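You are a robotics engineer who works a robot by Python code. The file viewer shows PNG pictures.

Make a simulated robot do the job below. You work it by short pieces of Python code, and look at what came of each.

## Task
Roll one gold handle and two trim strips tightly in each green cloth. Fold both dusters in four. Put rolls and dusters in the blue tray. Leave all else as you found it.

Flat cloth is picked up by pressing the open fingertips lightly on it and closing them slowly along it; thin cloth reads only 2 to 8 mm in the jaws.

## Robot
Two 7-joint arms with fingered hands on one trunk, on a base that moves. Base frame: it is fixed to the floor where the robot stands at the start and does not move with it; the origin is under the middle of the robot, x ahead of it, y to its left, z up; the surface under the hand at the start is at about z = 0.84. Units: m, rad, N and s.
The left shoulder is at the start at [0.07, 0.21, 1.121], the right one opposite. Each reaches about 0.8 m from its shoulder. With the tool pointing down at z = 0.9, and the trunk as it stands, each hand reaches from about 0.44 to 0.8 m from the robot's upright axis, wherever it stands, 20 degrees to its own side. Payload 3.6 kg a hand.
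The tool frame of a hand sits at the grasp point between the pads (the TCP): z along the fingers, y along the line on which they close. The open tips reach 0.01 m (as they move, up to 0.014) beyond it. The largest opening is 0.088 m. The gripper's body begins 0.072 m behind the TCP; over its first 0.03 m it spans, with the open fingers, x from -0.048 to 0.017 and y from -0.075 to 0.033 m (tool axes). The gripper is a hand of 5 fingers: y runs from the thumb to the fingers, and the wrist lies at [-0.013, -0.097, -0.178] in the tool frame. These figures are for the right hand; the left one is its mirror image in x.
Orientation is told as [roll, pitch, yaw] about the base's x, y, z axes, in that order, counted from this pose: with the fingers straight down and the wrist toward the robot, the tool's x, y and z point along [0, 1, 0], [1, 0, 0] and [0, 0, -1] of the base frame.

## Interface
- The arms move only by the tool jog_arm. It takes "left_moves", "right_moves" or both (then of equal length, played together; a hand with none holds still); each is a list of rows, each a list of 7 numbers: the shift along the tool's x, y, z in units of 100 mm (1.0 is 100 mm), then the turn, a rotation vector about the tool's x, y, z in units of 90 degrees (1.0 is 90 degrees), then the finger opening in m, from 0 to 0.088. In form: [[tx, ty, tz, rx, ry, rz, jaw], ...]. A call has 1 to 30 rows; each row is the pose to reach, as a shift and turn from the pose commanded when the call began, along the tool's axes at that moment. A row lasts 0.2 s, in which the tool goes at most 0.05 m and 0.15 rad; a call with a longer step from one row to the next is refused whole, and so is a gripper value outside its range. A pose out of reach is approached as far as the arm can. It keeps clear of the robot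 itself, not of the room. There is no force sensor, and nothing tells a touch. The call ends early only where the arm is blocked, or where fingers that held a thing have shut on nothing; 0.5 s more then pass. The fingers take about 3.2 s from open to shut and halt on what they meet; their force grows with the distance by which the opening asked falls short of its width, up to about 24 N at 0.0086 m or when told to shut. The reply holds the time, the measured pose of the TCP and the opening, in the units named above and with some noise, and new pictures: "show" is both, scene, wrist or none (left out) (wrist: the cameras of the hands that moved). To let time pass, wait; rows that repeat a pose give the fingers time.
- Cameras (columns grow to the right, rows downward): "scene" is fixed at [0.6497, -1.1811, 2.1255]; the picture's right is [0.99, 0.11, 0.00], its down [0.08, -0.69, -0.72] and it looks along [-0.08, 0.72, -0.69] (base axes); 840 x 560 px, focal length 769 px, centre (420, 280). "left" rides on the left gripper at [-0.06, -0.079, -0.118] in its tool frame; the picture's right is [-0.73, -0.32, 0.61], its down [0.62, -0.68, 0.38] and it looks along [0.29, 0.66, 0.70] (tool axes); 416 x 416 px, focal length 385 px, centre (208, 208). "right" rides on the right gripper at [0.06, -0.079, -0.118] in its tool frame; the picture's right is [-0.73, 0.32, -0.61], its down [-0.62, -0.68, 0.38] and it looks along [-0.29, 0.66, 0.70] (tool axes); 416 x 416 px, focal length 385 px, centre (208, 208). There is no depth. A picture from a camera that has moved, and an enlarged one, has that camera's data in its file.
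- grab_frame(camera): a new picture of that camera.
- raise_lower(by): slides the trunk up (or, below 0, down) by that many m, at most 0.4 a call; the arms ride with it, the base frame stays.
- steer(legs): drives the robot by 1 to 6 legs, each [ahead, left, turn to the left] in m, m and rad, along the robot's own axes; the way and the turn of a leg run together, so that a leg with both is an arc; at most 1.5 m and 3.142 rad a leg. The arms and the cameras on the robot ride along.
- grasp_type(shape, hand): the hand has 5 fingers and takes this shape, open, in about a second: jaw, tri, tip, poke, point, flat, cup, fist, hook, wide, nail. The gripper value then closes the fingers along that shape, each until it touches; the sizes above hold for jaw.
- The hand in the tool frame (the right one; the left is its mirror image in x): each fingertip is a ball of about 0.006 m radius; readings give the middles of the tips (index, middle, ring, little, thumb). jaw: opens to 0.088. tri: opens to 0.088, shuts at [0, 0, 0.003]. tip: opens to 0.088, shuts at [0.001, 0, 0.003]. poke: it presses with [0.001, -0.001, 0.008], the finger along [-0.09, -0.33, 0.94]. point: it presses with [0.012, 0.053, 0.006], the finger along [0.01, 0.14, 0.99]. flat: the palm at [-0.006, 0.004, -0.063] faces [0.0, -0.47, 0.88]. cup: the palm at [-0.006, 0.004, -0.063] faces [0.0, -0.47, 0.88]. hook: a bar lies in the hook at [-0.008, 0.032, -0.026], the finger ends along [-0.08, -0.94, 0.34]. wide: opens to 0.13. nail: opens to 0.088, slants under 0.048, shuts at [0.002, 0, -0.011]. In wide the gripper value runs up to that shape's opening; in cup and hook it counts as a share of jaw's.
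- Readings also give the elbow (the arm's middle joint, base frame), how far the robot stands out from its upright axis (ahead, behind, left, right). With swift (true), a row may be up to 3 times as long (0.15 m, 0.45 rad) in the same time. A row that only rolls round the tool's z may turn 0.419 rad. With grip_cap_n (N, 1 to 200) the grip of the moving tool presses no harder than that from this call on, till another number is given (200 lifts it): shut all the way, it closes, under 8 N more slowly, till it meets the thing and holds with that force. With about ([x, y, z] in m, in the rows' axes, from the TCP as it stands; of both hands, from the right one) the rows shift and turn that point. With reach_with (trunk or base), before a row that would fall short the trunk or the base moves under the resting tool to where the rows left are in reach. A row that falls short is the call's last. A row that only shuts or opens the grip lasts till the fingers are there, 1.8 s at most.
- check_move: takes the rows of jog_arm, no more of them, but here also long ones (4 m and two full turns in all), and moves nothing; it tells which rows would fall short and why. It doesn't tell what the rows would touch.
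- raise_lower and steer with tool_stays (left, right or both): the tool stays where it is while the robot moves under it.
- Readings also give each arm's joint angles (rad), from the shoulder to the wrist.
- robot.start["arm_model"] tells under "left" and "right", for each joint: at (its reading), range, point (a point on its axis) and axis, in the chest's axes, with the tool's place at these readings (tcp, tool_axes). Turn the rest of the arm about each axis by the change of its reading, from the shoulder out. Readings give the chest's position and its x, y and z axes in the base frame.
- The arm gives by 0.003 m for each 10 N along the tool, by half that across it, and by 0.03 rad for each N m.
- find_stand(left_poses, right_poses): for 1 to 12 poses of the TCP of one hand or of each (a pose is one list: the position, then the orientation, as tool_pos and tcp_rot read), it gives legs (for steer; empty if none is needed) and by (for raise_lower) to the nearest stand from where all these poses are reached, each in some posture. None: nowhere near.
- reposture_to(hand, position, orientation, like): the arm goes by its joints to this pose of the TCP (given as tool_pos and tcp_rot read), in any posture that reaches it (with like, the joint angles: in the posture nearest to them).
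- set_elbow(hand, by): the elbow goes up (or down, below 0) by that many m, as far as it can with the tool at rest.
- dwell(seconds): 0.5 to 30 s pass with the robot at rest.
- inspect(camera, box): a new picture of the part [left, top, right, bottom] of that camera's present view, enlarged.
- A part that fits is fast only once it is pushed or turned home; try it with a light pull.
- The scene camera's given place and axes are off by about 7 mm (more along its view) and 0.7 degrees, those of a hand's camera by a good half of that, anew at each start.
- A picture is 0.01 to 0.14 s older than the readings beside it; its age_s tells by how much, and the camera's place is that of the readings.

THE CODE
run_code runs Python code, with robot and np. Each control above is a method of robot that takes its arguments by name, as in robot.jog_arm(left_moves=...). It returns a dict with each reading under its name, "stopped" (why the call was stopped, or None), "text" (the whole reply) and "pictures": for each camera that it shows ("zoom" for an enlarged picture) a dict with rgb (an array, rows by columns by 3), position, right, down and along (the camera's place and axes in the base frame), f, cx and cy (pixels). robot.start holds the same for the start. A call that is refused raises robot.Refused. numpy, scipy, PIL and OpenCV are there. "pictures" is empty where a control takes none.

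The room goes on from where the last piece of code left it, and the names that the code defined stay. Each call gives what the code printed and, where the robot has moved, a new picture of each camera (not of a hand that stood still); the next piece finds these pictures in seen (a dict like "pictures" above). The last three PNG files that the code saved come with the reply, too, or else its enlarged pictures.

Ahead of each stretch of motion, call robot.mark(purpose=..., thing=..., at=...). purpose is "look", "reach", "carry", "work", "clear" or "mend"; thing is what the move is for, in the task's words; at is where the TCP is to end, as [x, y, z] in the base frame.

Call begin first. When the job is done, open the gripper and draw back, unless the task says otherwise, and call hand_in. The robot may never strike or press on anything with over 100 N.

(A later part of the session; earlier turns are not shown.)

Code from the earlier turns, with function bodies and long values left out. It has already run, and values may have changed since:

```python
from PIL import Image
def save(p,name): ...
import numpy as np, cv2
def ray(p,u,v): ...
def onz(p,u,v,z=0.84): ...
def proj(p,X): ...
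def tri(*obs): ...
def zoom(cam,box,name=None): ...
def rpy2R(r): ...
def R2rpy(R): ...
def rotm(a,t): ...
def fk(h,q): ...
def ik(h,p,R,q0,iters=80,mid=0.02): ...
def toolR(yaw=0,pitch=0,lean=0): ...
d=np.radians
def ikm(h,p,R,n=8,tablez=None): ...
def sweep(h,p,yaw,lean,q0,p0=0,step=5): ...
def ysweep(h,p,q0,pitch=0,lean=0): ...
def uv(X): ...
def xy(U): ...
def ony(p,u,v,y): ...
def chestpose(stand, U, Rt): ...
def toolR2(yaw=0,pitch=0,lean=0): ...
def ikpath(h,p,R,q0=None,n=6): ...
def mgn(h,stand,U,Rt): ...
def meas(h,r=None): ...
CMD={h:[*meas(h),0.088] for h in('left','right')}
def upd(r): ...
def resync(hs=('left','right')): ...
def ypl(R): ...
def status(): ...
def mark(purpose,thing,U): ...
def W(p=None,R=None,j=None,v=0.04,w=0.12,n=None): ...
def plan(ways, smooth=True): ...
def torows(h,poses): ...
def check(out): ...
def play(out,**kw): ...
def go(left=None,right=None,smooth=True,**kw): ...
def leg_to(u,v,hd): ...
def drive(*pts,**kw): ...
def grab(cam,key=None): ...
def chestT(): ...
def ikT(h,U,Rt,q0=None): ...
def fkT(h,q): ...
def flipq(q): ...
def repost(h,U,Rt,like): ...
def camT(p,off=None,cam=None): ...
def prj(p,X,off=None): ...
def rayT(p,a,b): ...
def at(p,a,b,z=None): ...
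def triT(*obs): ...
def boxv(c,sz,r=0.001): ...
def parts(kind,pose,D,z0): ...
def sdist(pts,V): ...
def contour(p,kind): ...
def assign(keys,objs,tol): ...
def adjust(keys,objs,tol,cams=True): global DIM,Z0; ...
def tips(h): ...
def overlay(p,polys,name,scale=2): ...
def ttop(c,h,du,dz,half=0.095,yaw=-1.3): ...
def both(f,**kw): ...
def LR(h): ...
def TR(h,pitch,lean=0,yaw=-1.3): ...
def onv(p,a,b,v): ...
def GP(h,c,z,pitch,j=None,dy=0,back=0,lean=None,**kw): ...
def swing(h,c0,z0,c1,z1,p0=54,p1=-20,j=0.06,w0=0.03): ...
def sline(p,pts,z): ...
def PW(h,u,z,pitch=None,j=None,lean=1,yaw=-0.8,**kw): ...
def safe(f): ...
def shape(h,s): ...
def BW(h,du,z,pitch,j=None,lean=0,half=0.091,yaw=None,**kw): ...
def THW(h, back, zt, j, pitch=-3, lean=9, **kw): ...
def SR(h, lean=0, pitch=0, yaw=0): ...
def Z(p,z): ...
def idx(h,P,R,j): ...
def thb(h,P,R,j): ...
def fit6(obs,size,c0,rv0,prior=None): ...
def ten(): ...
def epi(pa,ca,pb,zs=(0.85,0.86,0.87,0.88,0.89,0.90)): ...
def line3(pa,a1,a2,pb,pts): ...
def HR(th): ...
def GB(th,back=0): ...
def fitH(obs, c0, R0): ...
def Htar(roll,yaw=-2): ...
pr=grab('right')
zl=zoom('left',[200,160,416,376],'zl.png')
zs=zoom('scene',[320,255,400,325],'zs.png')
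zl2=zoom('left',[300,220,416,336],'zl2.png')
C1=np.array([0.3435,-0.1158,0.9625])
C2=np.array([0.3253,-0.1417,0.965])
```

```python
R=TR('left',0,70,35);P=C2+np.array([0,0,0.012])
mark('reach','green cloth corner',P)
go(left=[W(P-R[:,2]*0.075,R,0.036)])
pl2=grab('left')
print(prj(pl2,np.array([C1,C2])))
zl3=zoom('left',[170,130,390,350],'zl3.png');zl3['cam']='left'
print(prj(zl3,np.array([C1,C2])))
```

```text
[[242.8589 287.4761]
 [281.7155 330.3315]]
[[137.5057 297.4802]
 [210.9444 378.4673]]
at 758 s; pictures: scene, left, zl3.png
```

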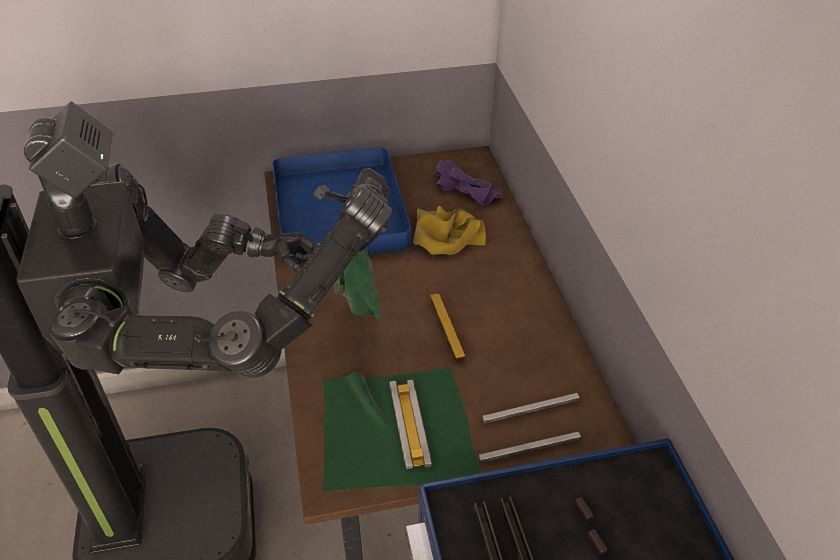

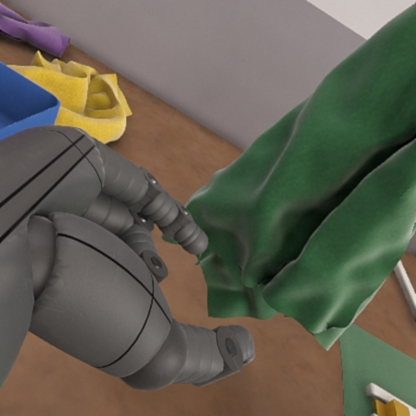

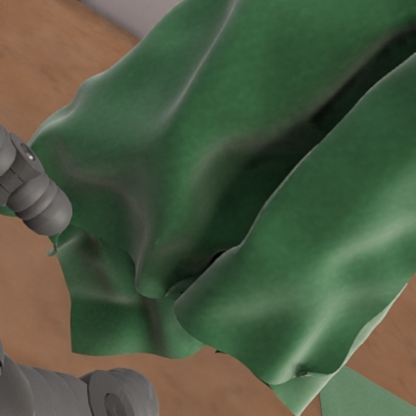

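```python
zl4=zoom('left',[240,220,400,380],'zl4.png');zl4['cam']='left'
zs2=zoom('scene',[325,262,365,302],'zs2.png');zs2['cam']='scene'
for a in [(322,297),(283,327),(250,332),(135,314)]:
    for b in [(328,349),(263,293),(250,287),(209,316)]:
        X,e=triT((zl2,*a),(pl2,*b)); 
        if e[0]<0.004: print(a,b,X.round(4),e,np.linalg.norm(X-meas('right')[0]).round(3),prj(zs2,X).round(0))
```

```text
(322, 297) (328, 349) [ 0.3229 -0.1655  0.969 ] [0.0027, 0.0027] 0.255 [[302. 528.]]
(322, 297) (263, 293) [ 0.3217 -0.1196  0.9873] [0.0039, 0.0039] 0.237 [[244. 239.]]
(283, 327) (263, 293) [ 0.3239 -0.1194  0.9814] [0.0001, 0.0001] 0.242 [[261. 263.]]
(283, 327) (250, 287) [ 0.3232 -0.1126  0.9833] [0.0022, 0.0022] 0.241 [[249. 225.]]
(250, 332) (263, 293) [ 0.3275 -0.1203  0.977 ] [0.0015, 0.0015] 0.245 [[287. 284.]]
(250, 332) (250, 287) [ 0.3267 -0.1133  0.979 ] [0.0007, 0.0007] 0.244 [[275. 245.]]
(135, 314) (250, 287) [ 0.3434 -0.1182  0.9635] [0.0018, 0.0018] 0.256 [[392. 321.]]
at 761 s; pictures: zl4.png, zs2.png
```

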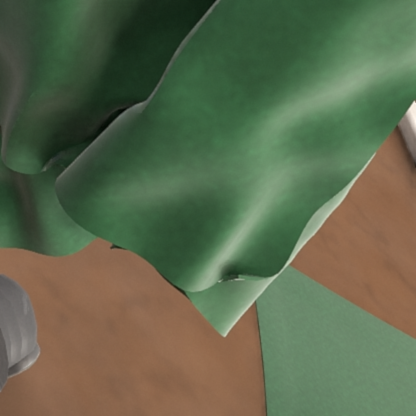

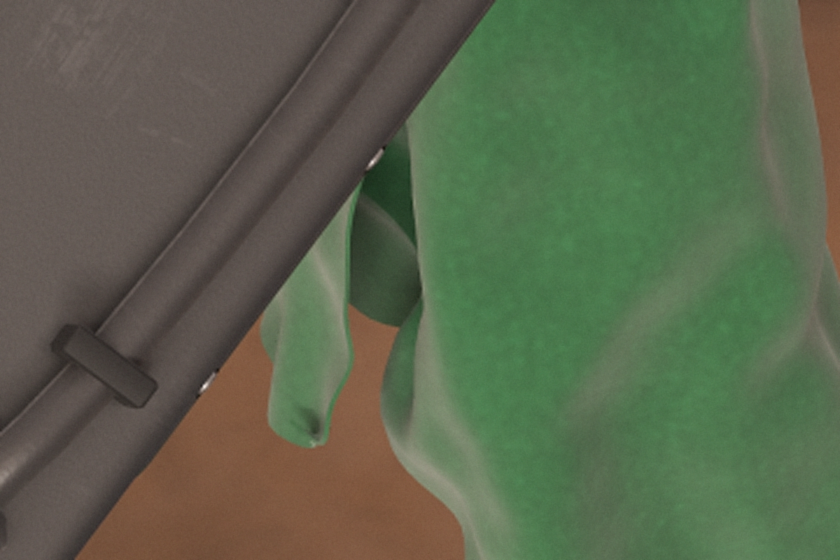

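```python
for a,b in [((232,279),(315,442)),((275,275),(328,438)),((275,275),(352,360)),((195,290),(275,430)),((57,190),(262,325)),((225,335),(385,400)),((225,335),(400,460)),((225,335),(465,520))]:
    X,e=triT((zl4,*a),(zs2,*b)); print(a,b,X.round(4),e,np.linalg.norm(X-meas('right')[0]).round(3),prj(zl2,X).round(0))
for a,b in [((232,279),(283,327)),((275,275),(322,297)),((225,335),(322,297)),((57,190),(205,285)),((195,290),(250,332))]:
    X,e=triT((zl4,*a),(zl2,*b)); print(a,b,X.round(4),e,np.linalg.norm(X-meas('right')[0]).round(3),prj(zs2,X).round(0))
status()
```

```text
(232, 279) (315, 442) [ 0.3265 -0.1602  0.9816] [0.0001, 0.0001] 0.241 [[345. 243.]]
(275, 275) (328, 438) [ 0.3278 -0.1661  0.9874] [0.0004, 0.0004] 0.236 [[369. 211.]]
(275, 275) (352, 360) [ 0.329  -0.1615  0.9925] [0.0063, 0.0063] 0.23 [[374. 198.]]
(195, 290) (275, 430) [ 0.3212 -0.1533  0.9786] [0.0001, 0.0001] 0.245 [[346. 284.]]
(57, 190) (262, 325) [ 0.3252 -0.1228  0.9756] [0.0039, 0.0039] 0.247 [[263. 334.]]
(225, 335) (385, 400) [ 0.33   -0.1604  0.9778] [0.011, 0.011] 0.244 [[319. 241.]]
(225, 335) (400, 460) [ 0.333  -0.1652  0.9721] [0.0082, 0.0082] 0.25 [[297. 240.]]
(225, 335) (465, 520) [ 0.3418 -0.1718  0.9642] [0.0077, 0.0077] 0.256 [[252. 222.]]
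(232, 279) (283, 327) [ 0.326  -0.1566  0.9712] [0.0105, 0.0105] 0.251 [[313. 474.]]
(275, 275) (322, 297) [ 0.3248 -0.1617  0.979 ] [0.0098, 0.0098] 0.244 [[306. 462.]]
(225, 335) (322, 297) [ 0.3228 -0.1654  0.9687] [0.0024, 0.0024] 0.255 [[301. 529.]]
(57, 190) (205, 285) [ 0.3375 -0.125   0.9717] [0.0012, 0.0012] 0.248 [[358. 320.]]
(195, 290) (250, 332) [ 0.3291 -0.1555  0.9633] [0.0086, 0.0086] 0.258 [[336. 502.]]
t 758.3 stopped None stand [-0.188 -0.104] -1.1 chest z 1.125
  left [ 0.2843 -0.0853  1.0024] [ 35.   -0.2 -70.1] w 0.0378 err mm [-0.6 -1.4 -0.3] 0.2 q [ 0.23  0.22 -0.56  2.46 -0.16 -1.32  1.76] elb [-0.02  0.15  0.84]
  right [ 0.3791 -0.1401  1.216 ] [ 49.9 -20.1  34.9] w 0.0 err mm [-0.9 -0.1  1. ] 0.2 q [ 1.72  0.51 -1.16  1.16  2.24 -1.17 -0.09] elb [ 0.15 -0.45  1.18]
at 761 s; pictures: none, as the robot has not moved
```

```python
pR=CMD['right'][0].copy()
for P in (pR,pR+[0.03,-0.03,0],pR+[0.03,-0.06,0.0]):
  for pitch,lean,yaw in [(-20,35,-30),(-20,35,-55),(-10,45,-55),(0,50,-60),(0,60,-70),(-10,60,-70)]:
    t=check(plan({'right':[W(P,TR('right',pitch,lean,yaw))]}))
    print(P.round(3),pitch,lean,yaw,t[:130].replace('\n',' '))
```

```text
[ 0.38  -0.14   1.215] -20 35 -30 every row is in reach right fingertips at the last pose, as now bent (base frame): [[0.409, -0.009, 1.215], [0.383, -0.043, 1.249]
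[ 0.38  -0.14   1.215] -20 35 -55 every row is in reach right fingertips at the last pose, as now bent (base frame): [[0.409, -0.012, 1.215], [0.372, -0.031, 1.249]
[ 0.38  -0.14   1.215] -10 45 -55 every row is in reach right fingertips at the last pose, as now bent (base frame): [[0.409, -0.011, 1.215], [0.374, -0.04, 1.245],
[ 0.38  -0.14   1.215] 0 50 -60 every row is in reach right fingertips at the last pose, as now bent (base frame): [[0.409, -0.012, 1.215], [0.374, -0.042, 1.242]
[ 0.38  -0.14   1.215] 0 60 -70 right hand would fall short: row 18 (row 18: joint 6, 7 at its end (1 is at the shoulder); short by 0.001 m and 0.105 rad; another
[ 0.38  -0.14   1.215] -10 60 -70 right hand would fall short: row 17 (row 17: joint 6, 7 at its end (1 is at the shoulder); short by 0.001 m and 0.087 rad; another
[ 0.41  -0.17   1.215] -20 35 -30 every row is in reach right fingertips at the last pose, as now bent (base frame): [[0.447, -0.028, 1.215], [0.421, -0.062, 1.249]
[ 0.41  -0.17   1.215] -20 35 -55 every row is in reach right fingertips at the last pose, as now bent (base frame): [[0.447, -0.031, 1.215], [0.41, -0.05, 1.249], 
[ 0.41  -0.17   1.215] -10 45 -55 every row is in reach right fingertips at the last pose, as now bent (base frame): [[0.447, -0.03, 1.215], [0.412, -0.059, 1.245],
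[ 0.41  -0.17   1.215] 0 50 -60 every row is in reach right fingertips at the last pose, as now bent (base frame): [[0.447, -0.031, 1.215], [0.412, -0.061, 1.242]
[ 0.41  -0.17   1.215] 0 60 -70 every row is in reach right fingertips at the last pose, as now bent (base frame): [[0.447, -0.032, 1.216], [0.404, -0.058, 1.234]
[ 0.41  -0.17   1.215] -10 60 -70 every row is in reach right fingertips at the last pose, as now bent (base frame): [[0.447, -0.032, 1.216], [0.402, -0.056, 1.234]
[ 0.41  -0.2    1.215] -20 35 -30 every row is in reach right fingertips at the last pose, as now bent (base frame): [[0.456, -0.057, 1.215], [0.43, -0.09, 1.249], 
[ 0.41  -0.2    1.215] -20 35 -55 every row is in reach right fingertips at the last pose, as now bent (base frame): [[0.457, -0.059, 1.215], [0.419, -0.079, 1.249]
[ 0.41  -0.2    1.215] -10 45 -55 every row is in reach right fingertips at the last pose, as now bent (base frame): [[0.457, -0.059, 1.215], [0.422, -0.087, 1.245]
[ 0.41  -0.2    1.215] 0 50 -60 every row is in reach right fingertips at the last pose, as now bent (base frame): [[0.457, -0.059, 1.215], [0.422, -0.09, 1.242],
[ 0.41  -0.2    1.215] 0 60 -70 every row is in reach right fingertips at the last pose, as now bent (base frame): [[0.457, -0.06, 1.216], [0.414, -0.087, 1.234],
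[ 0.41  -0.2    1.215] -10 60 -70 every row is in reach right fingertips at the last pose, as now bent (base frame): [[0.457, -0.06, 1.216], [0.412, -0.084, 1.234],
at 763 s; pictures: scene
```

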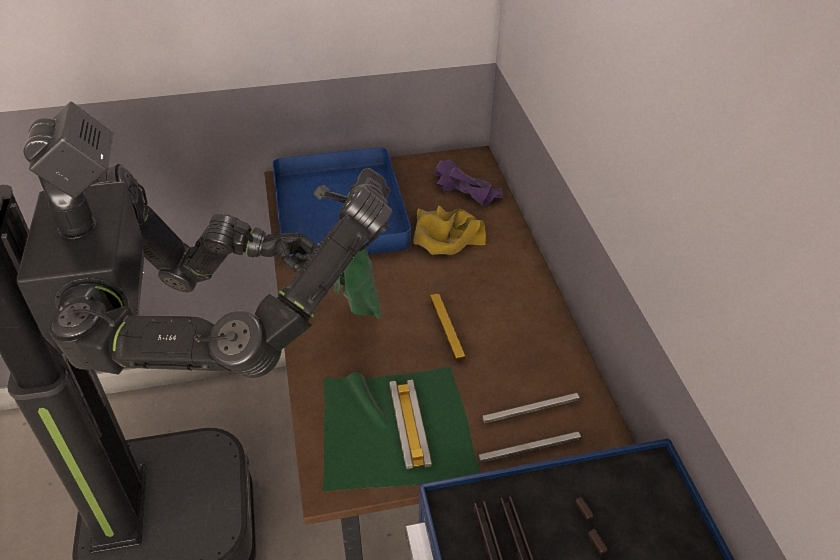

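```python
P=np.array([0.395,-0.21,1.235])
for pitch,lean,yaw in [(-20,35,-65),(-20,40,-70),(-20,45,-75)]:
    t=check(plan({'right':[W(P,TR('right',pitch,lean,yaw))]}))
    print(P.round(3),pitch,lean,yaw,t[:200].replace('\n',' '))
out=plan({'right':[W(P,TR('right',-20,38,-65),w=0.11)]})
t=check(out)
if 'every row' in t:
    mark('work','green cloth',P)
    play(out); robot.dwell(seconds=0.6)
    pl=grab('left');status()
    zs=zoom('scene',[300,220,440,360],'zs.png'); zs['cam']='scene'
    Image.fromarray(cv2.resize(pl['rgb'],None,fx=2,fy=2,interpolation=cv2.INTER_CUBIC)).save('l.png')
```

```text
[ 0.395 -0.21   1.235] -20 35 -65 every row is in reach right fingertips at the last pose, as now bent (base frame): [[0.446, -0.075, 1.235], [0.406, -0.087, 1.269], [0.395, -0.097, 1.266], [0.386, -0.104, 1.263], [0.439, -0.072, 1.23
[ 0.395 -0.21   1.235] -20 40 -70 every row is in reach right fingertips at the last pose, as now bent (base frame): [[0.446, -0.075, 1.236], [0.403, -0.087, 1.266], [0.392, -0.096, 1.262], [0.383, -0.102, 1.258], [0.439, -0.072, 1.23
[ 0.395 -0.21   1.235] -20 45 -75 every row is in reach right fingertips at the last pose, as now bent (base frame): [[0.446, -0.075, 1.236], [0.4, -0.086, 1.263], [0.389, -0.094, 1.257], [0.38, -0.1, 1.253], [0.44, -0.071, 1.231]]
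t 769.8 stopped None stand [-0.188 -0.104] -1.1 chest z 1.1248
  left [ 0.2844 -0.0857  1.0027] [ 35.   -0.2 -70. ] w 0.0378 err mm [-0.5 -1.7  0. ] 0.2 q [ 0.24  0.22 -0.56  2.46 -0.15 -1.32  1.75] elb [-0.02  0.15  0.84]
  right [ 0.3936 -0.2097  1.2364] [-65.  -20.   37.7] w 0.0 err mm [-1.4  0.3  1.4] 0.3 q [ 2.62  0.2  -2.23  1.67  1.4  -1.42  2.46] elb [ 0.04 -0.36  1.38]
at 770 s; pictures: scene, right, zs.png, l.png
```

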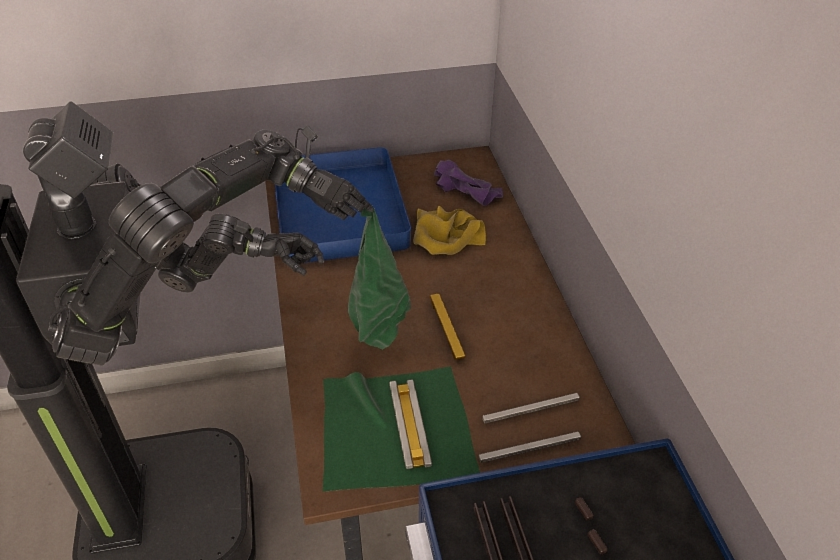

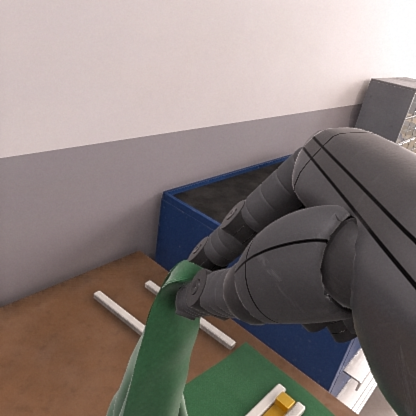

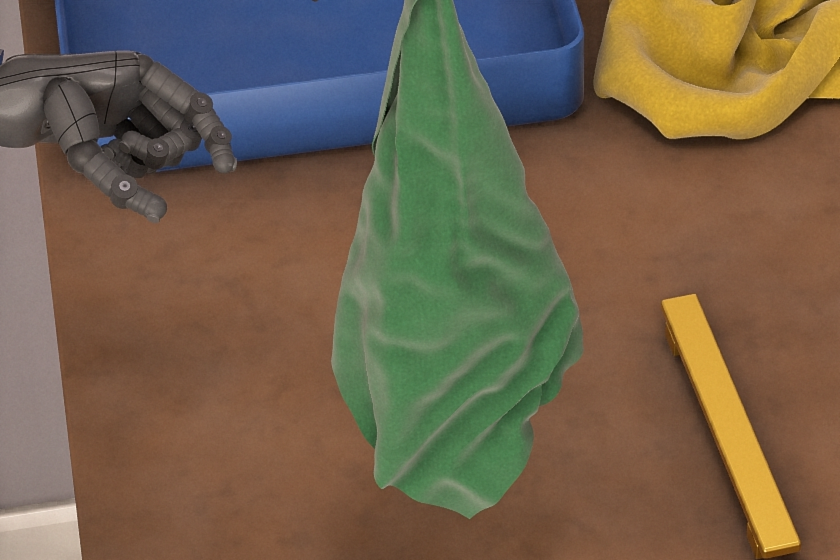

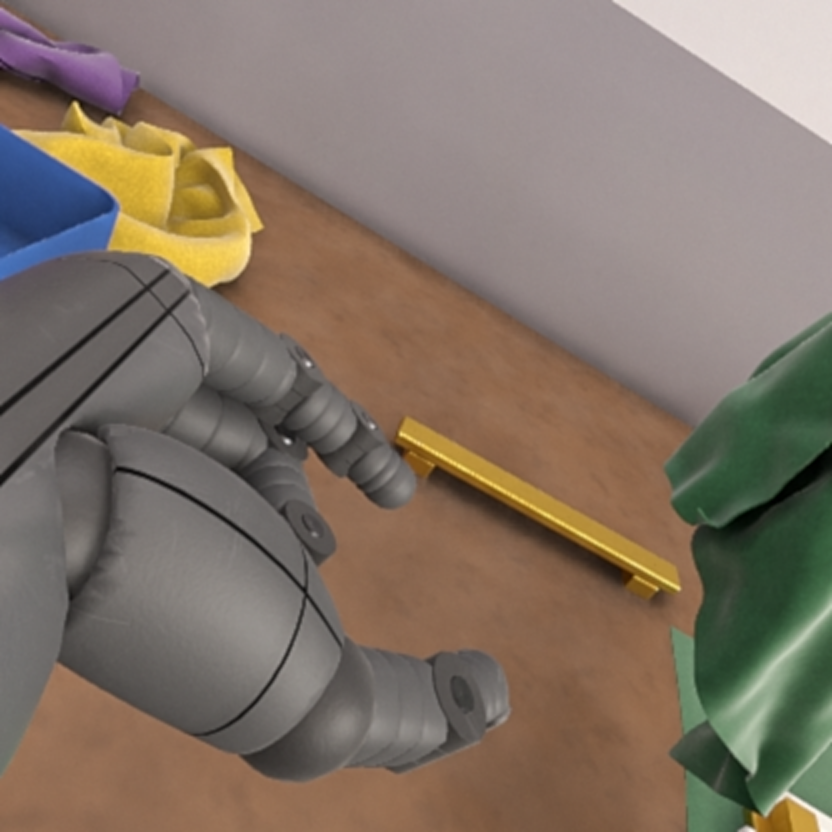

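```python
zl5=zoom('left',[276,160,416,300],'zl5.png');zl5['cam']='left'
pl5=pl
Rz=rotm([0,0,1],d(-115))
pts=np.array([[0.3265,-0.1602,0.9816],[0.3278,-0.1661,0.9874],[0.3252,-0.1228,0.9756]])
E=(pts-np.array([0.3791,-0.1401,1.216]))@Rz.T+meas('right')[0]
print(E.round(4),prj(zl5,E).round(0))
```

```text
[[ 0.3976 -0.1536  1.002 ]
 [ 0.3917 -0.1522  1.0078]
 [ 0.4321 -0.1682  0.996 ]] [[170. 195.]
 [185. 187.]
 [194. 172.]]
at 771 s; pictures: zl5.png
```

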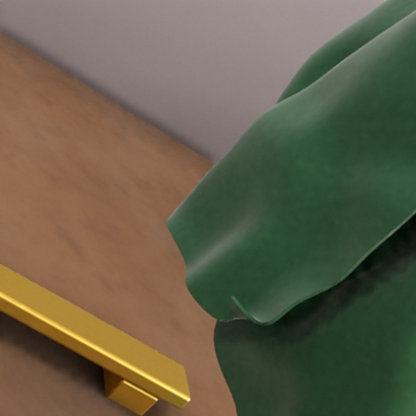

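```python
pR=meas('right')[0]
def ondist(p,a,b,c,r):
    o,dd=rayT(p,a,b);w=o-c;B=w@dd;D=B*B-(w@w-r*r)
    return [ (o+dd*(-B+s*np.sqrt(D))).round(4) for s in(-1,1)] if D>0 else ('none',np.sqrt(w@w-B*B))
for a,r in [((238,317),0.241),((270,323),0.236),((168,222),0.247),((235,297),0.241)]:
    print(a,ondist(zl5,*a,pR,r),at(zl5,*a,1.0).round(4))
print(camT(zl5)[0])
```

```text
(238, 317) [array([ 0.28  , -0.1202,  1.0436]), array([ 0.3664, -0.168 ,  1.0006])] [ 0.3676 -0.1686  1.    ]
(270, 323) [array([ 0.2902, -0.1293,  1.0401]), array([ 0.36  , -0.1698,  1.0062])] [ 0.3728 -0.1773  1.    ]
(168, 222) [array([ 0.2657, -0.1006,  1.0554]), array([ 0.4007, -0.1587,  0.9948])] [ 0.3892 -0.1537  1.    ]
(235, 297) [array([ 0.2774, -0.1169,  1.0468]), array([ 0.3759, -0.1696,  0.9994])] [ 0.3747 -0.169   1.    ]
[ 0.1696 -0.0592  1.0986]
at 771 s; pictures: none, as the robot has not moved
```

```python
zl6=zoom('left',[296,296,416,416],'zl6.png');zl6['cam']='left'
zs6=zoom('scene',[335,290,405,360],'zs6.png');zs6['cam']='scene'
pl=grab('left')
for b in [(378,445),(335,360),(382,487),(470,517),(350,410)]:
    for a in [(382,406),(335,377)]:
        X,e=triT((pl5,*a),(zs,*b));print(a,b,X.round(4),e,np.linalg.norm(X-pR).round(3))
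```

```text
(382, 406) (378, 445) [ 0.3542 -0.2391  0.9344] [0.0059, 0.0059] 0.306
(335, 377) (378, 445) [ 0.363  -0.217   0.9177] [0.0026, 0.0026] 0.32
(382, 406) (335, 360) [ 0.3324 -0.2077  0.964 ] [0.0137, 0.0137] 0.279
(335, 377) (335, 360) [ 0.3398 -0.1888  0.9499] [0.0066, 0.0066] 0.292
(382, 406) (382, 487) [ 0.3586 -0.2521  0.922 ] [0.0011, 0.0011] 0.319
(335, 377) (382, 487) [ 0.3677 -0.2289  0.9044] [0.0102, 0.0102] 0.334
(382, 406) (470, 517) [ 0.3932 -0.2742  0.9027] [0.0096, 0.0096] 0.34
(335, 377) (470, 517) [ 0.4047 -0.2483  0.8817] [0.0006, 0.0006] 0.357
(382, 406) (350, 410) [ 0.3414 -0.2246  0.9478] [0.0072, 0.0072] 0.294
(335, 377) (350, 410) [ 0.3494 -0.204   0.9325] [0.0006, 0.0006] 0.307
at 771 s; pictures: zl6.png, zs6.png
```

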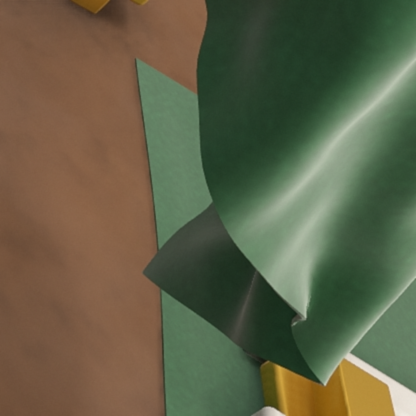

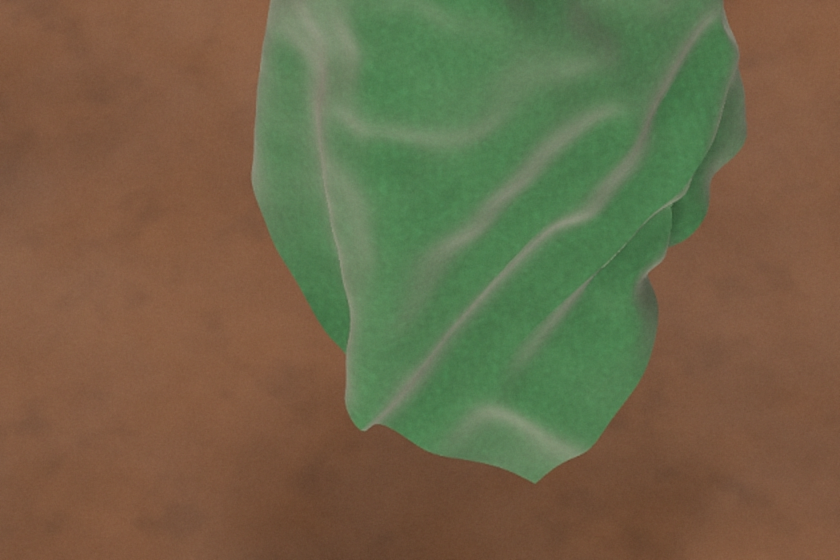

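```python
T0=np.array([0.367,-0.168,1.003])
for sh in ([0,0,0],[0.03,0.06,0.0],[0.05,0.12,0.0],[0.03,0.16,0.0]):
    sh=np.array(sh)
    for ry in (-65,-80):
        t=check(plan({'right':[W(CMD['right'][0]+sh,TR('right',-20,38,ry))]}));print(sh,'right',ry,t[:90].replace('\n',' '))
    for lean,yaw in [(70,55),(70,65),(80,70),(80,80),(90,85)]:
        R=TR('left',0,lean,yaw);P=T0+sh
        t=check(plan({'left':[W(P-R[:,2]*0.05,R),W(P,R)]}));print(sh,'left',lean,yaw,t[:110].replace('\n',' '))
```

```text
[0 0 0] right -65 every row is in reach right fingertips at the last pose, as now bent (base frame): [[0.445
[0 0 0] right -80 every row is in reach right fingertips at the last pose, as now bent (base frame): [[0.445
[0 0 0] left 70 55 left hand would fall short: row 3, 4, 5 (row 3: the arm would meet the robot's body; short by 0.018 m and 0.08
[0 0 0] left 70 65 left hand would fall short: row 3, 4, 5, 6, 7 (row 3: the arm would meet the robot's body; short by 0.005 m an
[0 0 0] left 80 70 left hand would fall short: row 5, 6, 7, 8 (row 5: the arm would meet the robot's body; short by 0.007 m and 0
[0 0 0] left 80 80 left hand would fall short: row 5, 6, 7, 8, 9 (row 5: the arm would meet the robot's body; short by 0.013 m an
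[0 0 0] left 90 85 left hand would fall short: row 6, 7, 8, 9, 10 (row 6: the arm would meet the robot's body; short by 0.009 m a
[0.03 0.06 0.  ] right -65 every row is in reach right fingertips at the last pose, as now bent (base frame): [[0.455
[0.03 0.06 0.  ] right -80 right hand would fall short: row 3 (row 3: the arm would meet the robot's body; short by 0
[0.03 0.06 0.  ] left 70 55 every row is in reach left fingertips at the last pose, as now bent (base frame): [[0.42, 0.045, 1.002], [0.37
[0.03 0.06 0.  ] left 70 65 left hand would fall short: row 4, 5, 6, 7 (row 4: the arm would meet the robot's body; short by 0.005 m and 0
[0.03 0.06 0.  ] left 80 70 every row is in reach left fingertips at the last pose, as now bent (base frame): [[0.415, 0.047, 1.003], [0.3
[0.03 0.06 0.  ] left 80 80 left hand would fall short: row 6, 7, 8, 9 (row 6: the arm would meet the robot's body; short by 0.008 m and 0
[0.03 0.06 0.  ] left 90 85 left hand would fall short: row 7, 8, 9, 10 (row 7: the arm would meet the robot's body; short by 0.004 m and 
[0.05 0.12 0.  ] right -65 every row is in reach right fingertips at the last pose, as now bent (base frame): [[0.455
[0.05 0.12 0.  ] right -80 right hand would fall short: row 3, 4 (row 3: the arm would meet the robot's body; short b
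[0.05 0.12 0.  ] left 70 55 every row is in reach left fingertips at the last pose, as now bent (base frame): [[0.42, 0.108, 1.002], [0.37
[0.05 0.12 0.  ] left 70 65 every row is in reach left fingertips at the last pose, as now bent (base frame): [[0.416, 0.11, 1.002], [0.37
[0.05 0.12 0.  ] left 80 70 every row is in reach left fingertips at the last pose, as now bent (base frame): [[0.414, 0.11, 1.003], [0.37
[0.05 0.12 0.  ] left 80 80 every row is in reach left fingertips at the last pose, as now bent (base frame): [[0.41, 0.11, 1.003], [0.371
[0.05 0.12 0.  ] left 90 85 every row is in reach left fingertips at the last pose, as now bent (base frame): [[0.408, 0.11, 1.003], [0.37
[0.03 0.16 0.  ] right -65 right hand would fall short: row 5 (row 5: the arm would meet the robot's body; short by 0
[0.03 0.16 0.  ] right -80 right hand would fall short: row 3, 4, 5 (row 3: the arm would meet the robot's body; shor
[0.03 0.16 0.  ] left 70 55 every row is in reach left fingertips at the last pose, as now bent (base frame): [[0.389, 0.14, 1.002], [0.33
[0.03 0.16 0.  ] left 70 65 every row is in reach left fingertips at the last pose, as now bent (base frame): [[0.385, 0.141, 1.002], [0.3
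[0.03 0.16 0.  ] left 80 70 every row is in reach left fingertips at the last pose, as now bent (base frame): [[0.383, 0.141, 1.003], [0.3
[0.03 0.16 0.  ] left 80 80 every row is in reach left fingertips at the last pose, as now bent (base frame): [[0.378, 0.142, 1.003], [0.3
[0.03 0.16 0.  ] left 90 85 every row is in reach left fingertips at the last pose, as now bent (base frame): [[0.376, 0.142, 1.003], [0.3
at 771 s; pictures: scene
```

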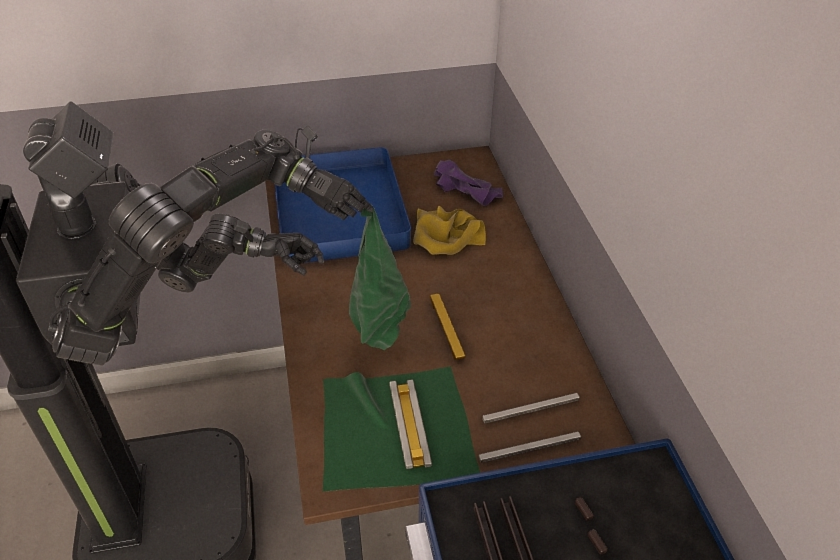

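```python
sh=np.array([0.05,0.11,0]);R=TR('left',0,80,78);P=T0+sh
out=plan({'left':[W(P-R[:,2]*0.065,R,0.03)],'right':[W(CMD['right'][0]+sh,v=0.016)]})
t=check(out);print(t[:200])
if 'every row' in t:
    mark('reach','green cloth corner',P)
    play(out);upd(robot.dwell(seconds=0.6))
    pl7=grab('left');status()
    zl7=zoom('left',[170,130,370,330],'zl7.png');zl7['cam']='left'
    zs7=zoom('scene',[330,235,430,335],'zs7.png');zs7['cam']='scene'
    print(prj(zl7,P))
```

```text
every row is in reach
left fingertips at the last pose, as now bent (base frame): [[0.351, 0.093, 1.014], [0.31, 0.062, 1.013], [0.303, 0.058, 1.002], [0.296, 0.056, 0.993], [0.356, 0.045, 1.014]]
rig
t 774.6 stopped None stand [-0.188 -0.104] -1.1 chest z 1.125
  left [ 0.3549 -0.0457  1.0146] [ 78.    0.2 -80.2] w 0.0322 err mm [ 0.6 -1.   0.3] 0.3 q [ 0.3  -0.13 -0.64  2.06 -1.09 -1.41  2.18] elb [-0.01  0.04  0.84]
  right [ 0.4438 -0.1009  1.2361] [-65.1 -19.9  38.2] w 0.0 err mm [-1.2 -0.9  1.1] 0.2 q [ 2.44 -0.16 -2.22  1.15  1.49 -1.42  2.34] elb [ 0.08 -0.25  1.34]
[[238.9087 384.5571]]
at 775 s; pictures: scene, right, left, zl7.png, zs7.png
```

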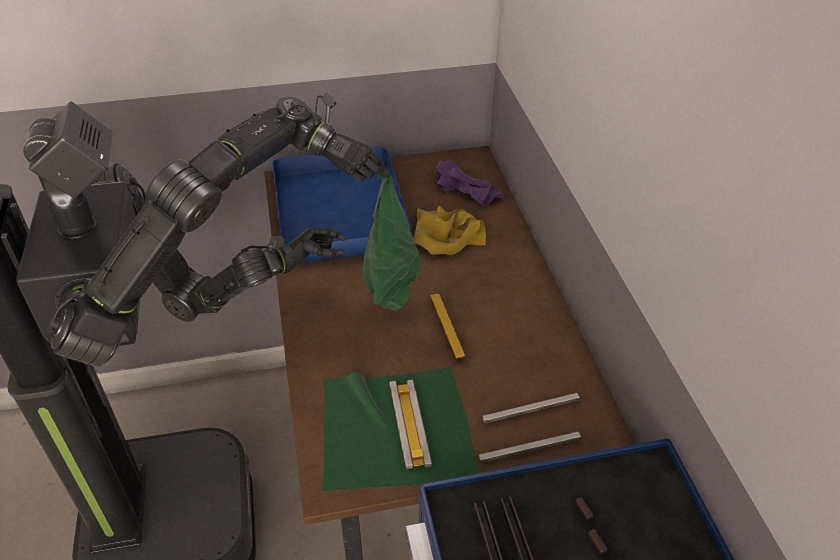

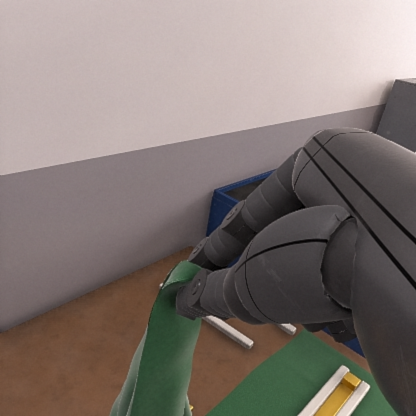

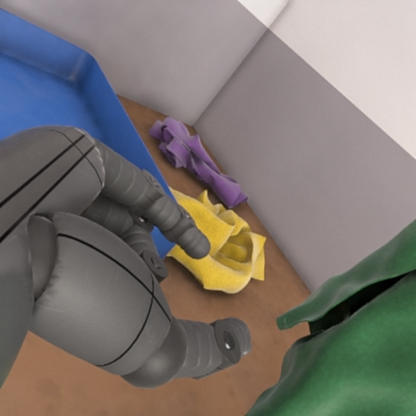

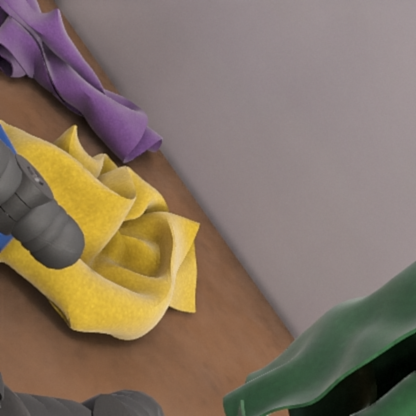

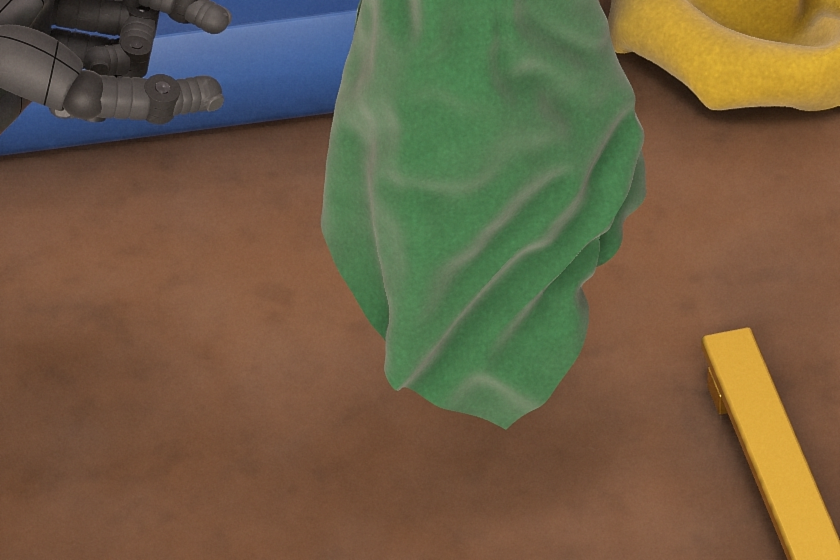

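```python
zl8=zoom('left',[250,250,390,390],'zl8.png');zl8['cam']='left'
dS=meas('right')[0]-pR;print(dS)
def shifted(p,dS):
    q=dict(p);q['position']=np.array(p['position'])+ (xy(dS)-xy([0,0,0]));return q
zl5s=shifted(zl5,dS)
print(camT(zl5s)[0]-camT(zl5)[0])
for a,b in [((238,317),(281,327)),((270,323),(290,328)),((168,222),(277,318))]:
    print(triT((zl5s,*a),(pl7,*b)))
```

```text
[ 0.0502  0.1088 -0.0003]
[ 0.0502  0.1088 -0.0003]
(array([ 0.4192, -0.061 ,  0.9976]), [0.0012, 0.0012])
(array([ 0.4162, -0.0647,  1.0024]), [0.0005, 0.0005])
(array([ 0.4457, -0.0496,  0.99  ]), [0.0063, 0.0063])
at 777 s; pictures: zl8.png
```

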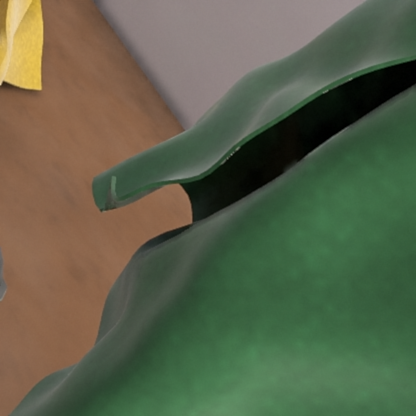

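```python
R=TR('left',0,80,80)
P=np.array([0.427,-0.0555,1.010])
out=plan({'left':[W([0.392,-0.060,1.011],R,0.024,v=0.02),W(P,v=0.014)]})
t=check(out);print(t[:200])
if 'every row' in t:
    mark('reach','green cloth corner',P)
    play(out)
    pl9=grab('left');status()
    zl9=zoom('left',[170,200,330,360],'zl9.png');zl9['cam']='left'
```

```text
left hand would fall short: row 1, 2, 3 (row 1: the arm would meet the robot's body; short by 0.013 m and 0.017 rad; another posture of the arm reaches the last pose; with reach_with the robot looks f
at 778 s; pictures: scene
```

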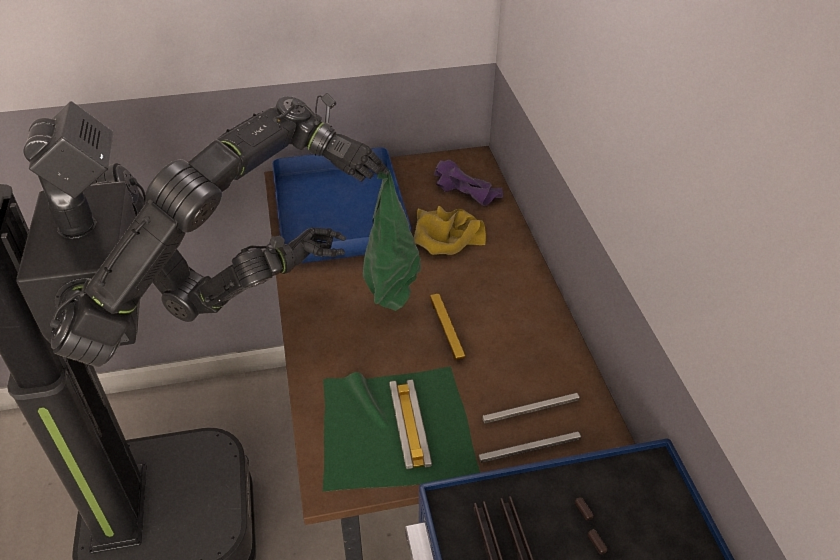

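```python
for lean,yaw in [(80,76),(82,74),(85,72),(85,68)]:
    R=TR('left',0,lean,yaw)
    out=plan({'left':[W([0.392,-0.060,1.011],R,0.024,v=0.02),W(P,v=0.014)]})
    t=check(out);print(lean,yaw,t[:200])
    if 'every row' in t:
        mark('reach','green cloth corner',P)
        play(out)
        pl9=grab('left');status()
        zl9=zoom('left',[170,200,330,360],'zl9.png');zl9['cam']='left'
        break
```

```text
80 76 every row is in reach
left fingertips at the last pose, as now bent (base frame): [[0.424, 0.103, 1.01], [0.382, 0.076, 1.01], [0.374, 0.072, 0.997], [0.367, 0.071, 0.99], [0.426, 0.06, 1.01]]
t 779.4 stopped None stand [-0.188 -0.104] -1.1 chest z 1.125
  left [ 0.4272 -0.056   1.0099] [ 76.2   0.1 -80.2] w 0.0251 err mm [ 0.2 -0.5 -0.1] 0.3 q [ 0.53 -0.04 -0.65  1.8  -0.91 -1.41  2.34] elb [0.06 0.07 0.87]
  right [ 0.444  -0.1008  1.2359] [-65.1 -19.9  38.2] w 0.0 err mm [-1.  -0.8  0.9] 0.2 q [ 2.44 -0.16 -2.22  1.15  1.49 -1.42  2.34] elb [ 0.08 -0.25  1.34]
at 779 s; pictures: scene, left, zl9.png
```

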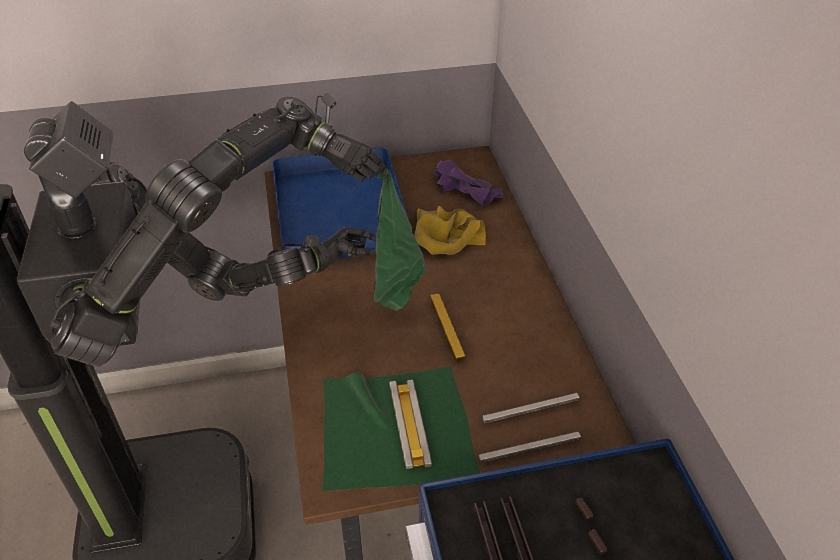

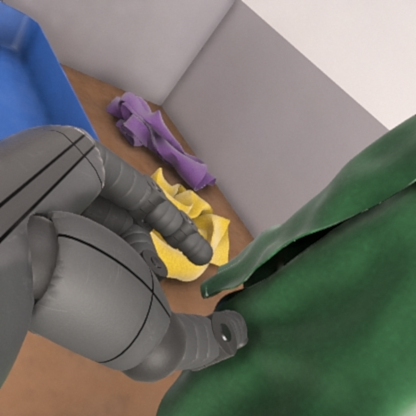

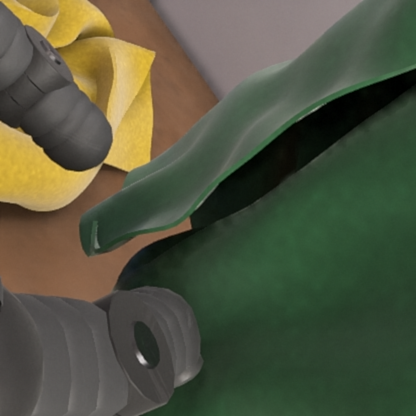

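```python
pR=meas('right')[0];pLm,RL=meas('left')
for a,r in [((92,255),0.243),((140,235),0.2375),((190,213),0.228)]:
    X=ondist(zl9,*a,pR,r);print(a,X, ((X[1]-pLm)@RL).round(4) if X[0] is not None and not isinstance(X[0],str) else '')
print(tips('left').round(4),prj(zl9,pLm+RL[:,2]*0.003))
zs9=zoom('scene',[345,215,405,275],'zs9.png');zs9['cam']='scene'
```

```text
(92, 255) [array([ 0.2198, -0.1439,  1.1526]), array([ 0.4374, -0.0552,  0.9973])] [0.0108 0.0033 0.0117]
(140, 235) [array([ 0.2302, -0.1377,  1.1392]), array([ 0.4444, -0.0556,  1.0027])] [0.0043 0.0045 0.0176]
(190, 213) [array([ 0.2477, -0.1297,  1.1235]), array([ 0.4462, -0.058 ,  1.012 ])] [-0.0053  0.0026  0.0183]
[[ 0.4346 -0.0388  1.0091]
 [ 0.3872 -0.0499  1.0095]
 [ 0.3778 -0.0497  0.9971]
 [ 0.3712 -0.0495  0.9891]
 [ 0.4242 -0.0752  1.0104]] [[115.2977 220.6643]]
at 781 s; pictures: zs9.png
```

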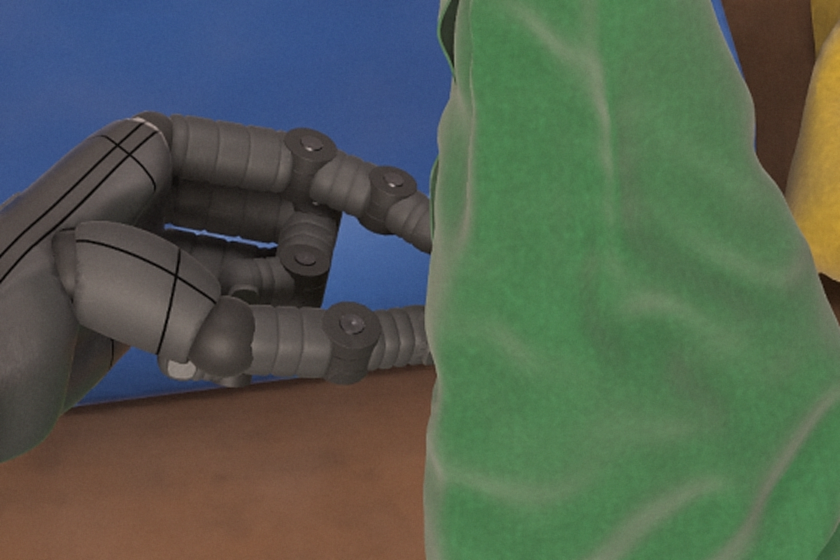

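```python
out=plan({'left':[W([0.429,-0.048,0.984],v=0.009)]})
t=check(out);print(t[:100])
if 'every row' in t:
    play(out);upd(robot.dwell(seconds=0.5))
    pl9=grab('left');status()
    zl9=zoom('left',[170,180,330,340],'zl9.png');zl9['cam']='left'
```

```text
every row is in reach
left fingertips at the last pose, as now bent (base frame): [[0.424, 0.108, 0.
t 782.5 stopped None stand [-0.188 -0.104] -1.1 chest z 1.1246
  left [ 0.4289 -0.048   0.9843] [ 76.2   0.1 -80.1] w 0.0251 err mm [-0.1  0.   0.3] 0.3 q [ 0.47 -0.03 -0.63  1.78 -0.93 -1.34  2.38] elb [0.04 0.07 0.86]
  right [ 0.4438 -0.1007  1.2361] [-65.1 -19.9  38.2] w 0.0 err mm [-1.2 -0.7  1.1] 0.2 q [ 2.44 -0.16 -2.22  1.15  1.49 -1.42  2.34] elb [ 0.08 -0.25  1.34]
at 783 s; pictures: scene, left, zl9.png
```

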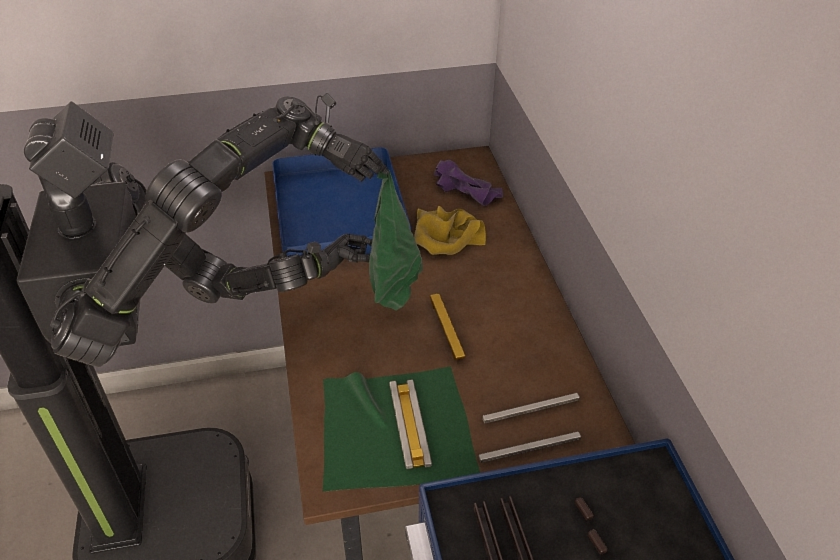

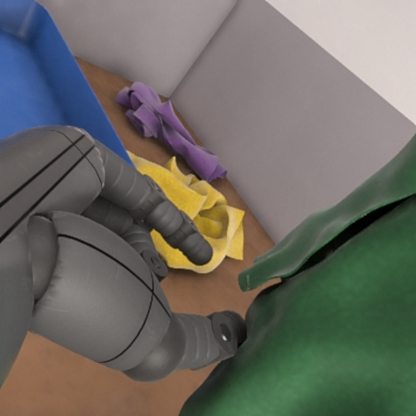

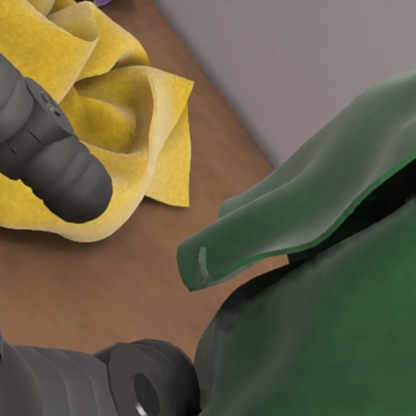

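```python
pR=meas('right')[0];pLm,RL=meas('left')
for a,r in [((190,290),0.243),((255,255),0.2375),((315,247),0.228)]:
    X=ondist(zl9,*a,pR,r);print(a,X[1], ((X[1]-pLm)@RL).round(4), at(zl9,*a,0.9976).round(4))
print(tips('left').round(4))
zs9=zoom('scene',[335,215,435,315],'zs9.png');zs9['cam']='scene'
```

```text
(190, 290) [ 0.425  -0.0609  0.9971] [-0.0125 -0.0135 -0.0029] [ 0.4242 -0.0611  0.9976]
(255, 255) [ 0.437  -0.0595  1.0023] [-0.0195 -0.0093  0.0073] [ 0.4467 -0.0564  0.9976]
(315, 247) [ 0.4355 -0.0646  1.0111] [-0.0281 -0.0146  0.0056] [ 0.4677 -0.0556  0.9976]
[[ 0.4364 -0.0308  0.9835]
 [ 0.389  -0.0419  0.984 ]
 [ 0.3795 -0.0416  0.9716]
 [ 0.3729 -0.0415  0.9636]
 [ 0.426  -0.0671  0.9848]]
at 783 s; pictures: zs9.png
```

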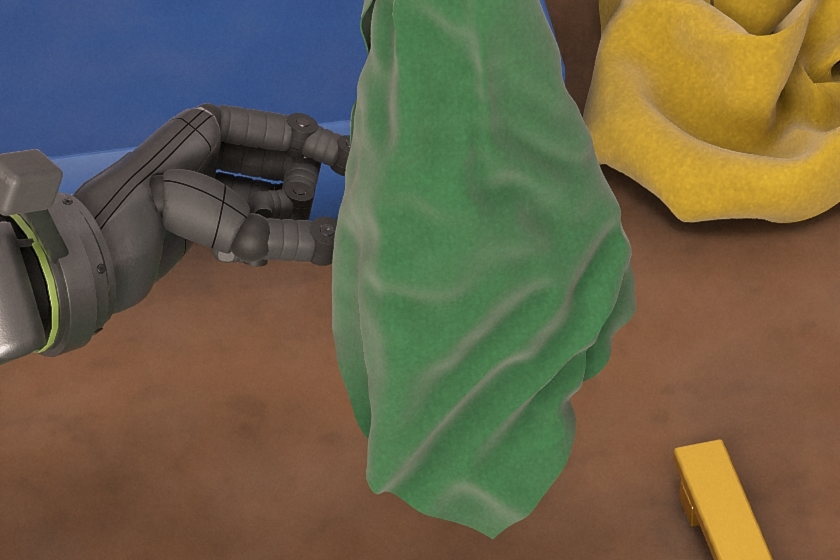

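```python
off=CMD['left'][0]-tips('left')[4]
out=plan({'left':[W(np.array(q)+off,n=n) for q,n in [([0.430,-0.058,0.981],2),([0.435,-0.060,0.980],1),([0.435,-0.0665,0.984],2),([0.434,-0.069,1.009],4)]]})
t=check(out);print(t[:100])
if 'every row' in t:
    play(out)
    pl9=grab('left');status()
    zl9=zoom('left',[170,200,330,360],'zl9.png');zl9['cam']='left'
```

```text
every row is in reach
left fingertips at the last pose, as now bent (base frame): [[0.432, 0.109, 1.
t 785.3 stopped None stand [-0.188 -0.104] -1.1 chest z 1.1248
  left [ 0.4375 -0.0507  1.0077] [ 76.2   0.1 -80.1] w 0.0251 err mm [ 0.5 -0.8 -0.5] 0.3 q [ 0.55 -0.04 -0.63  1.77 -0.89 -1.38  2.35] elb [0.06 0.07 0.88]
  right [ 0.4439 -0.1007  1.2361] [-65.1 -19.9  38.2] w 0.0 err mm [-1.1 -0.7  1.1] 0.2 q [ 2.44 -0.16 -2.22  1.15  1.49 -1.42  2.34] elb [ 0.08 -0.25  1.34]
at 785 s; pictures: scene, left, zl9.png
```

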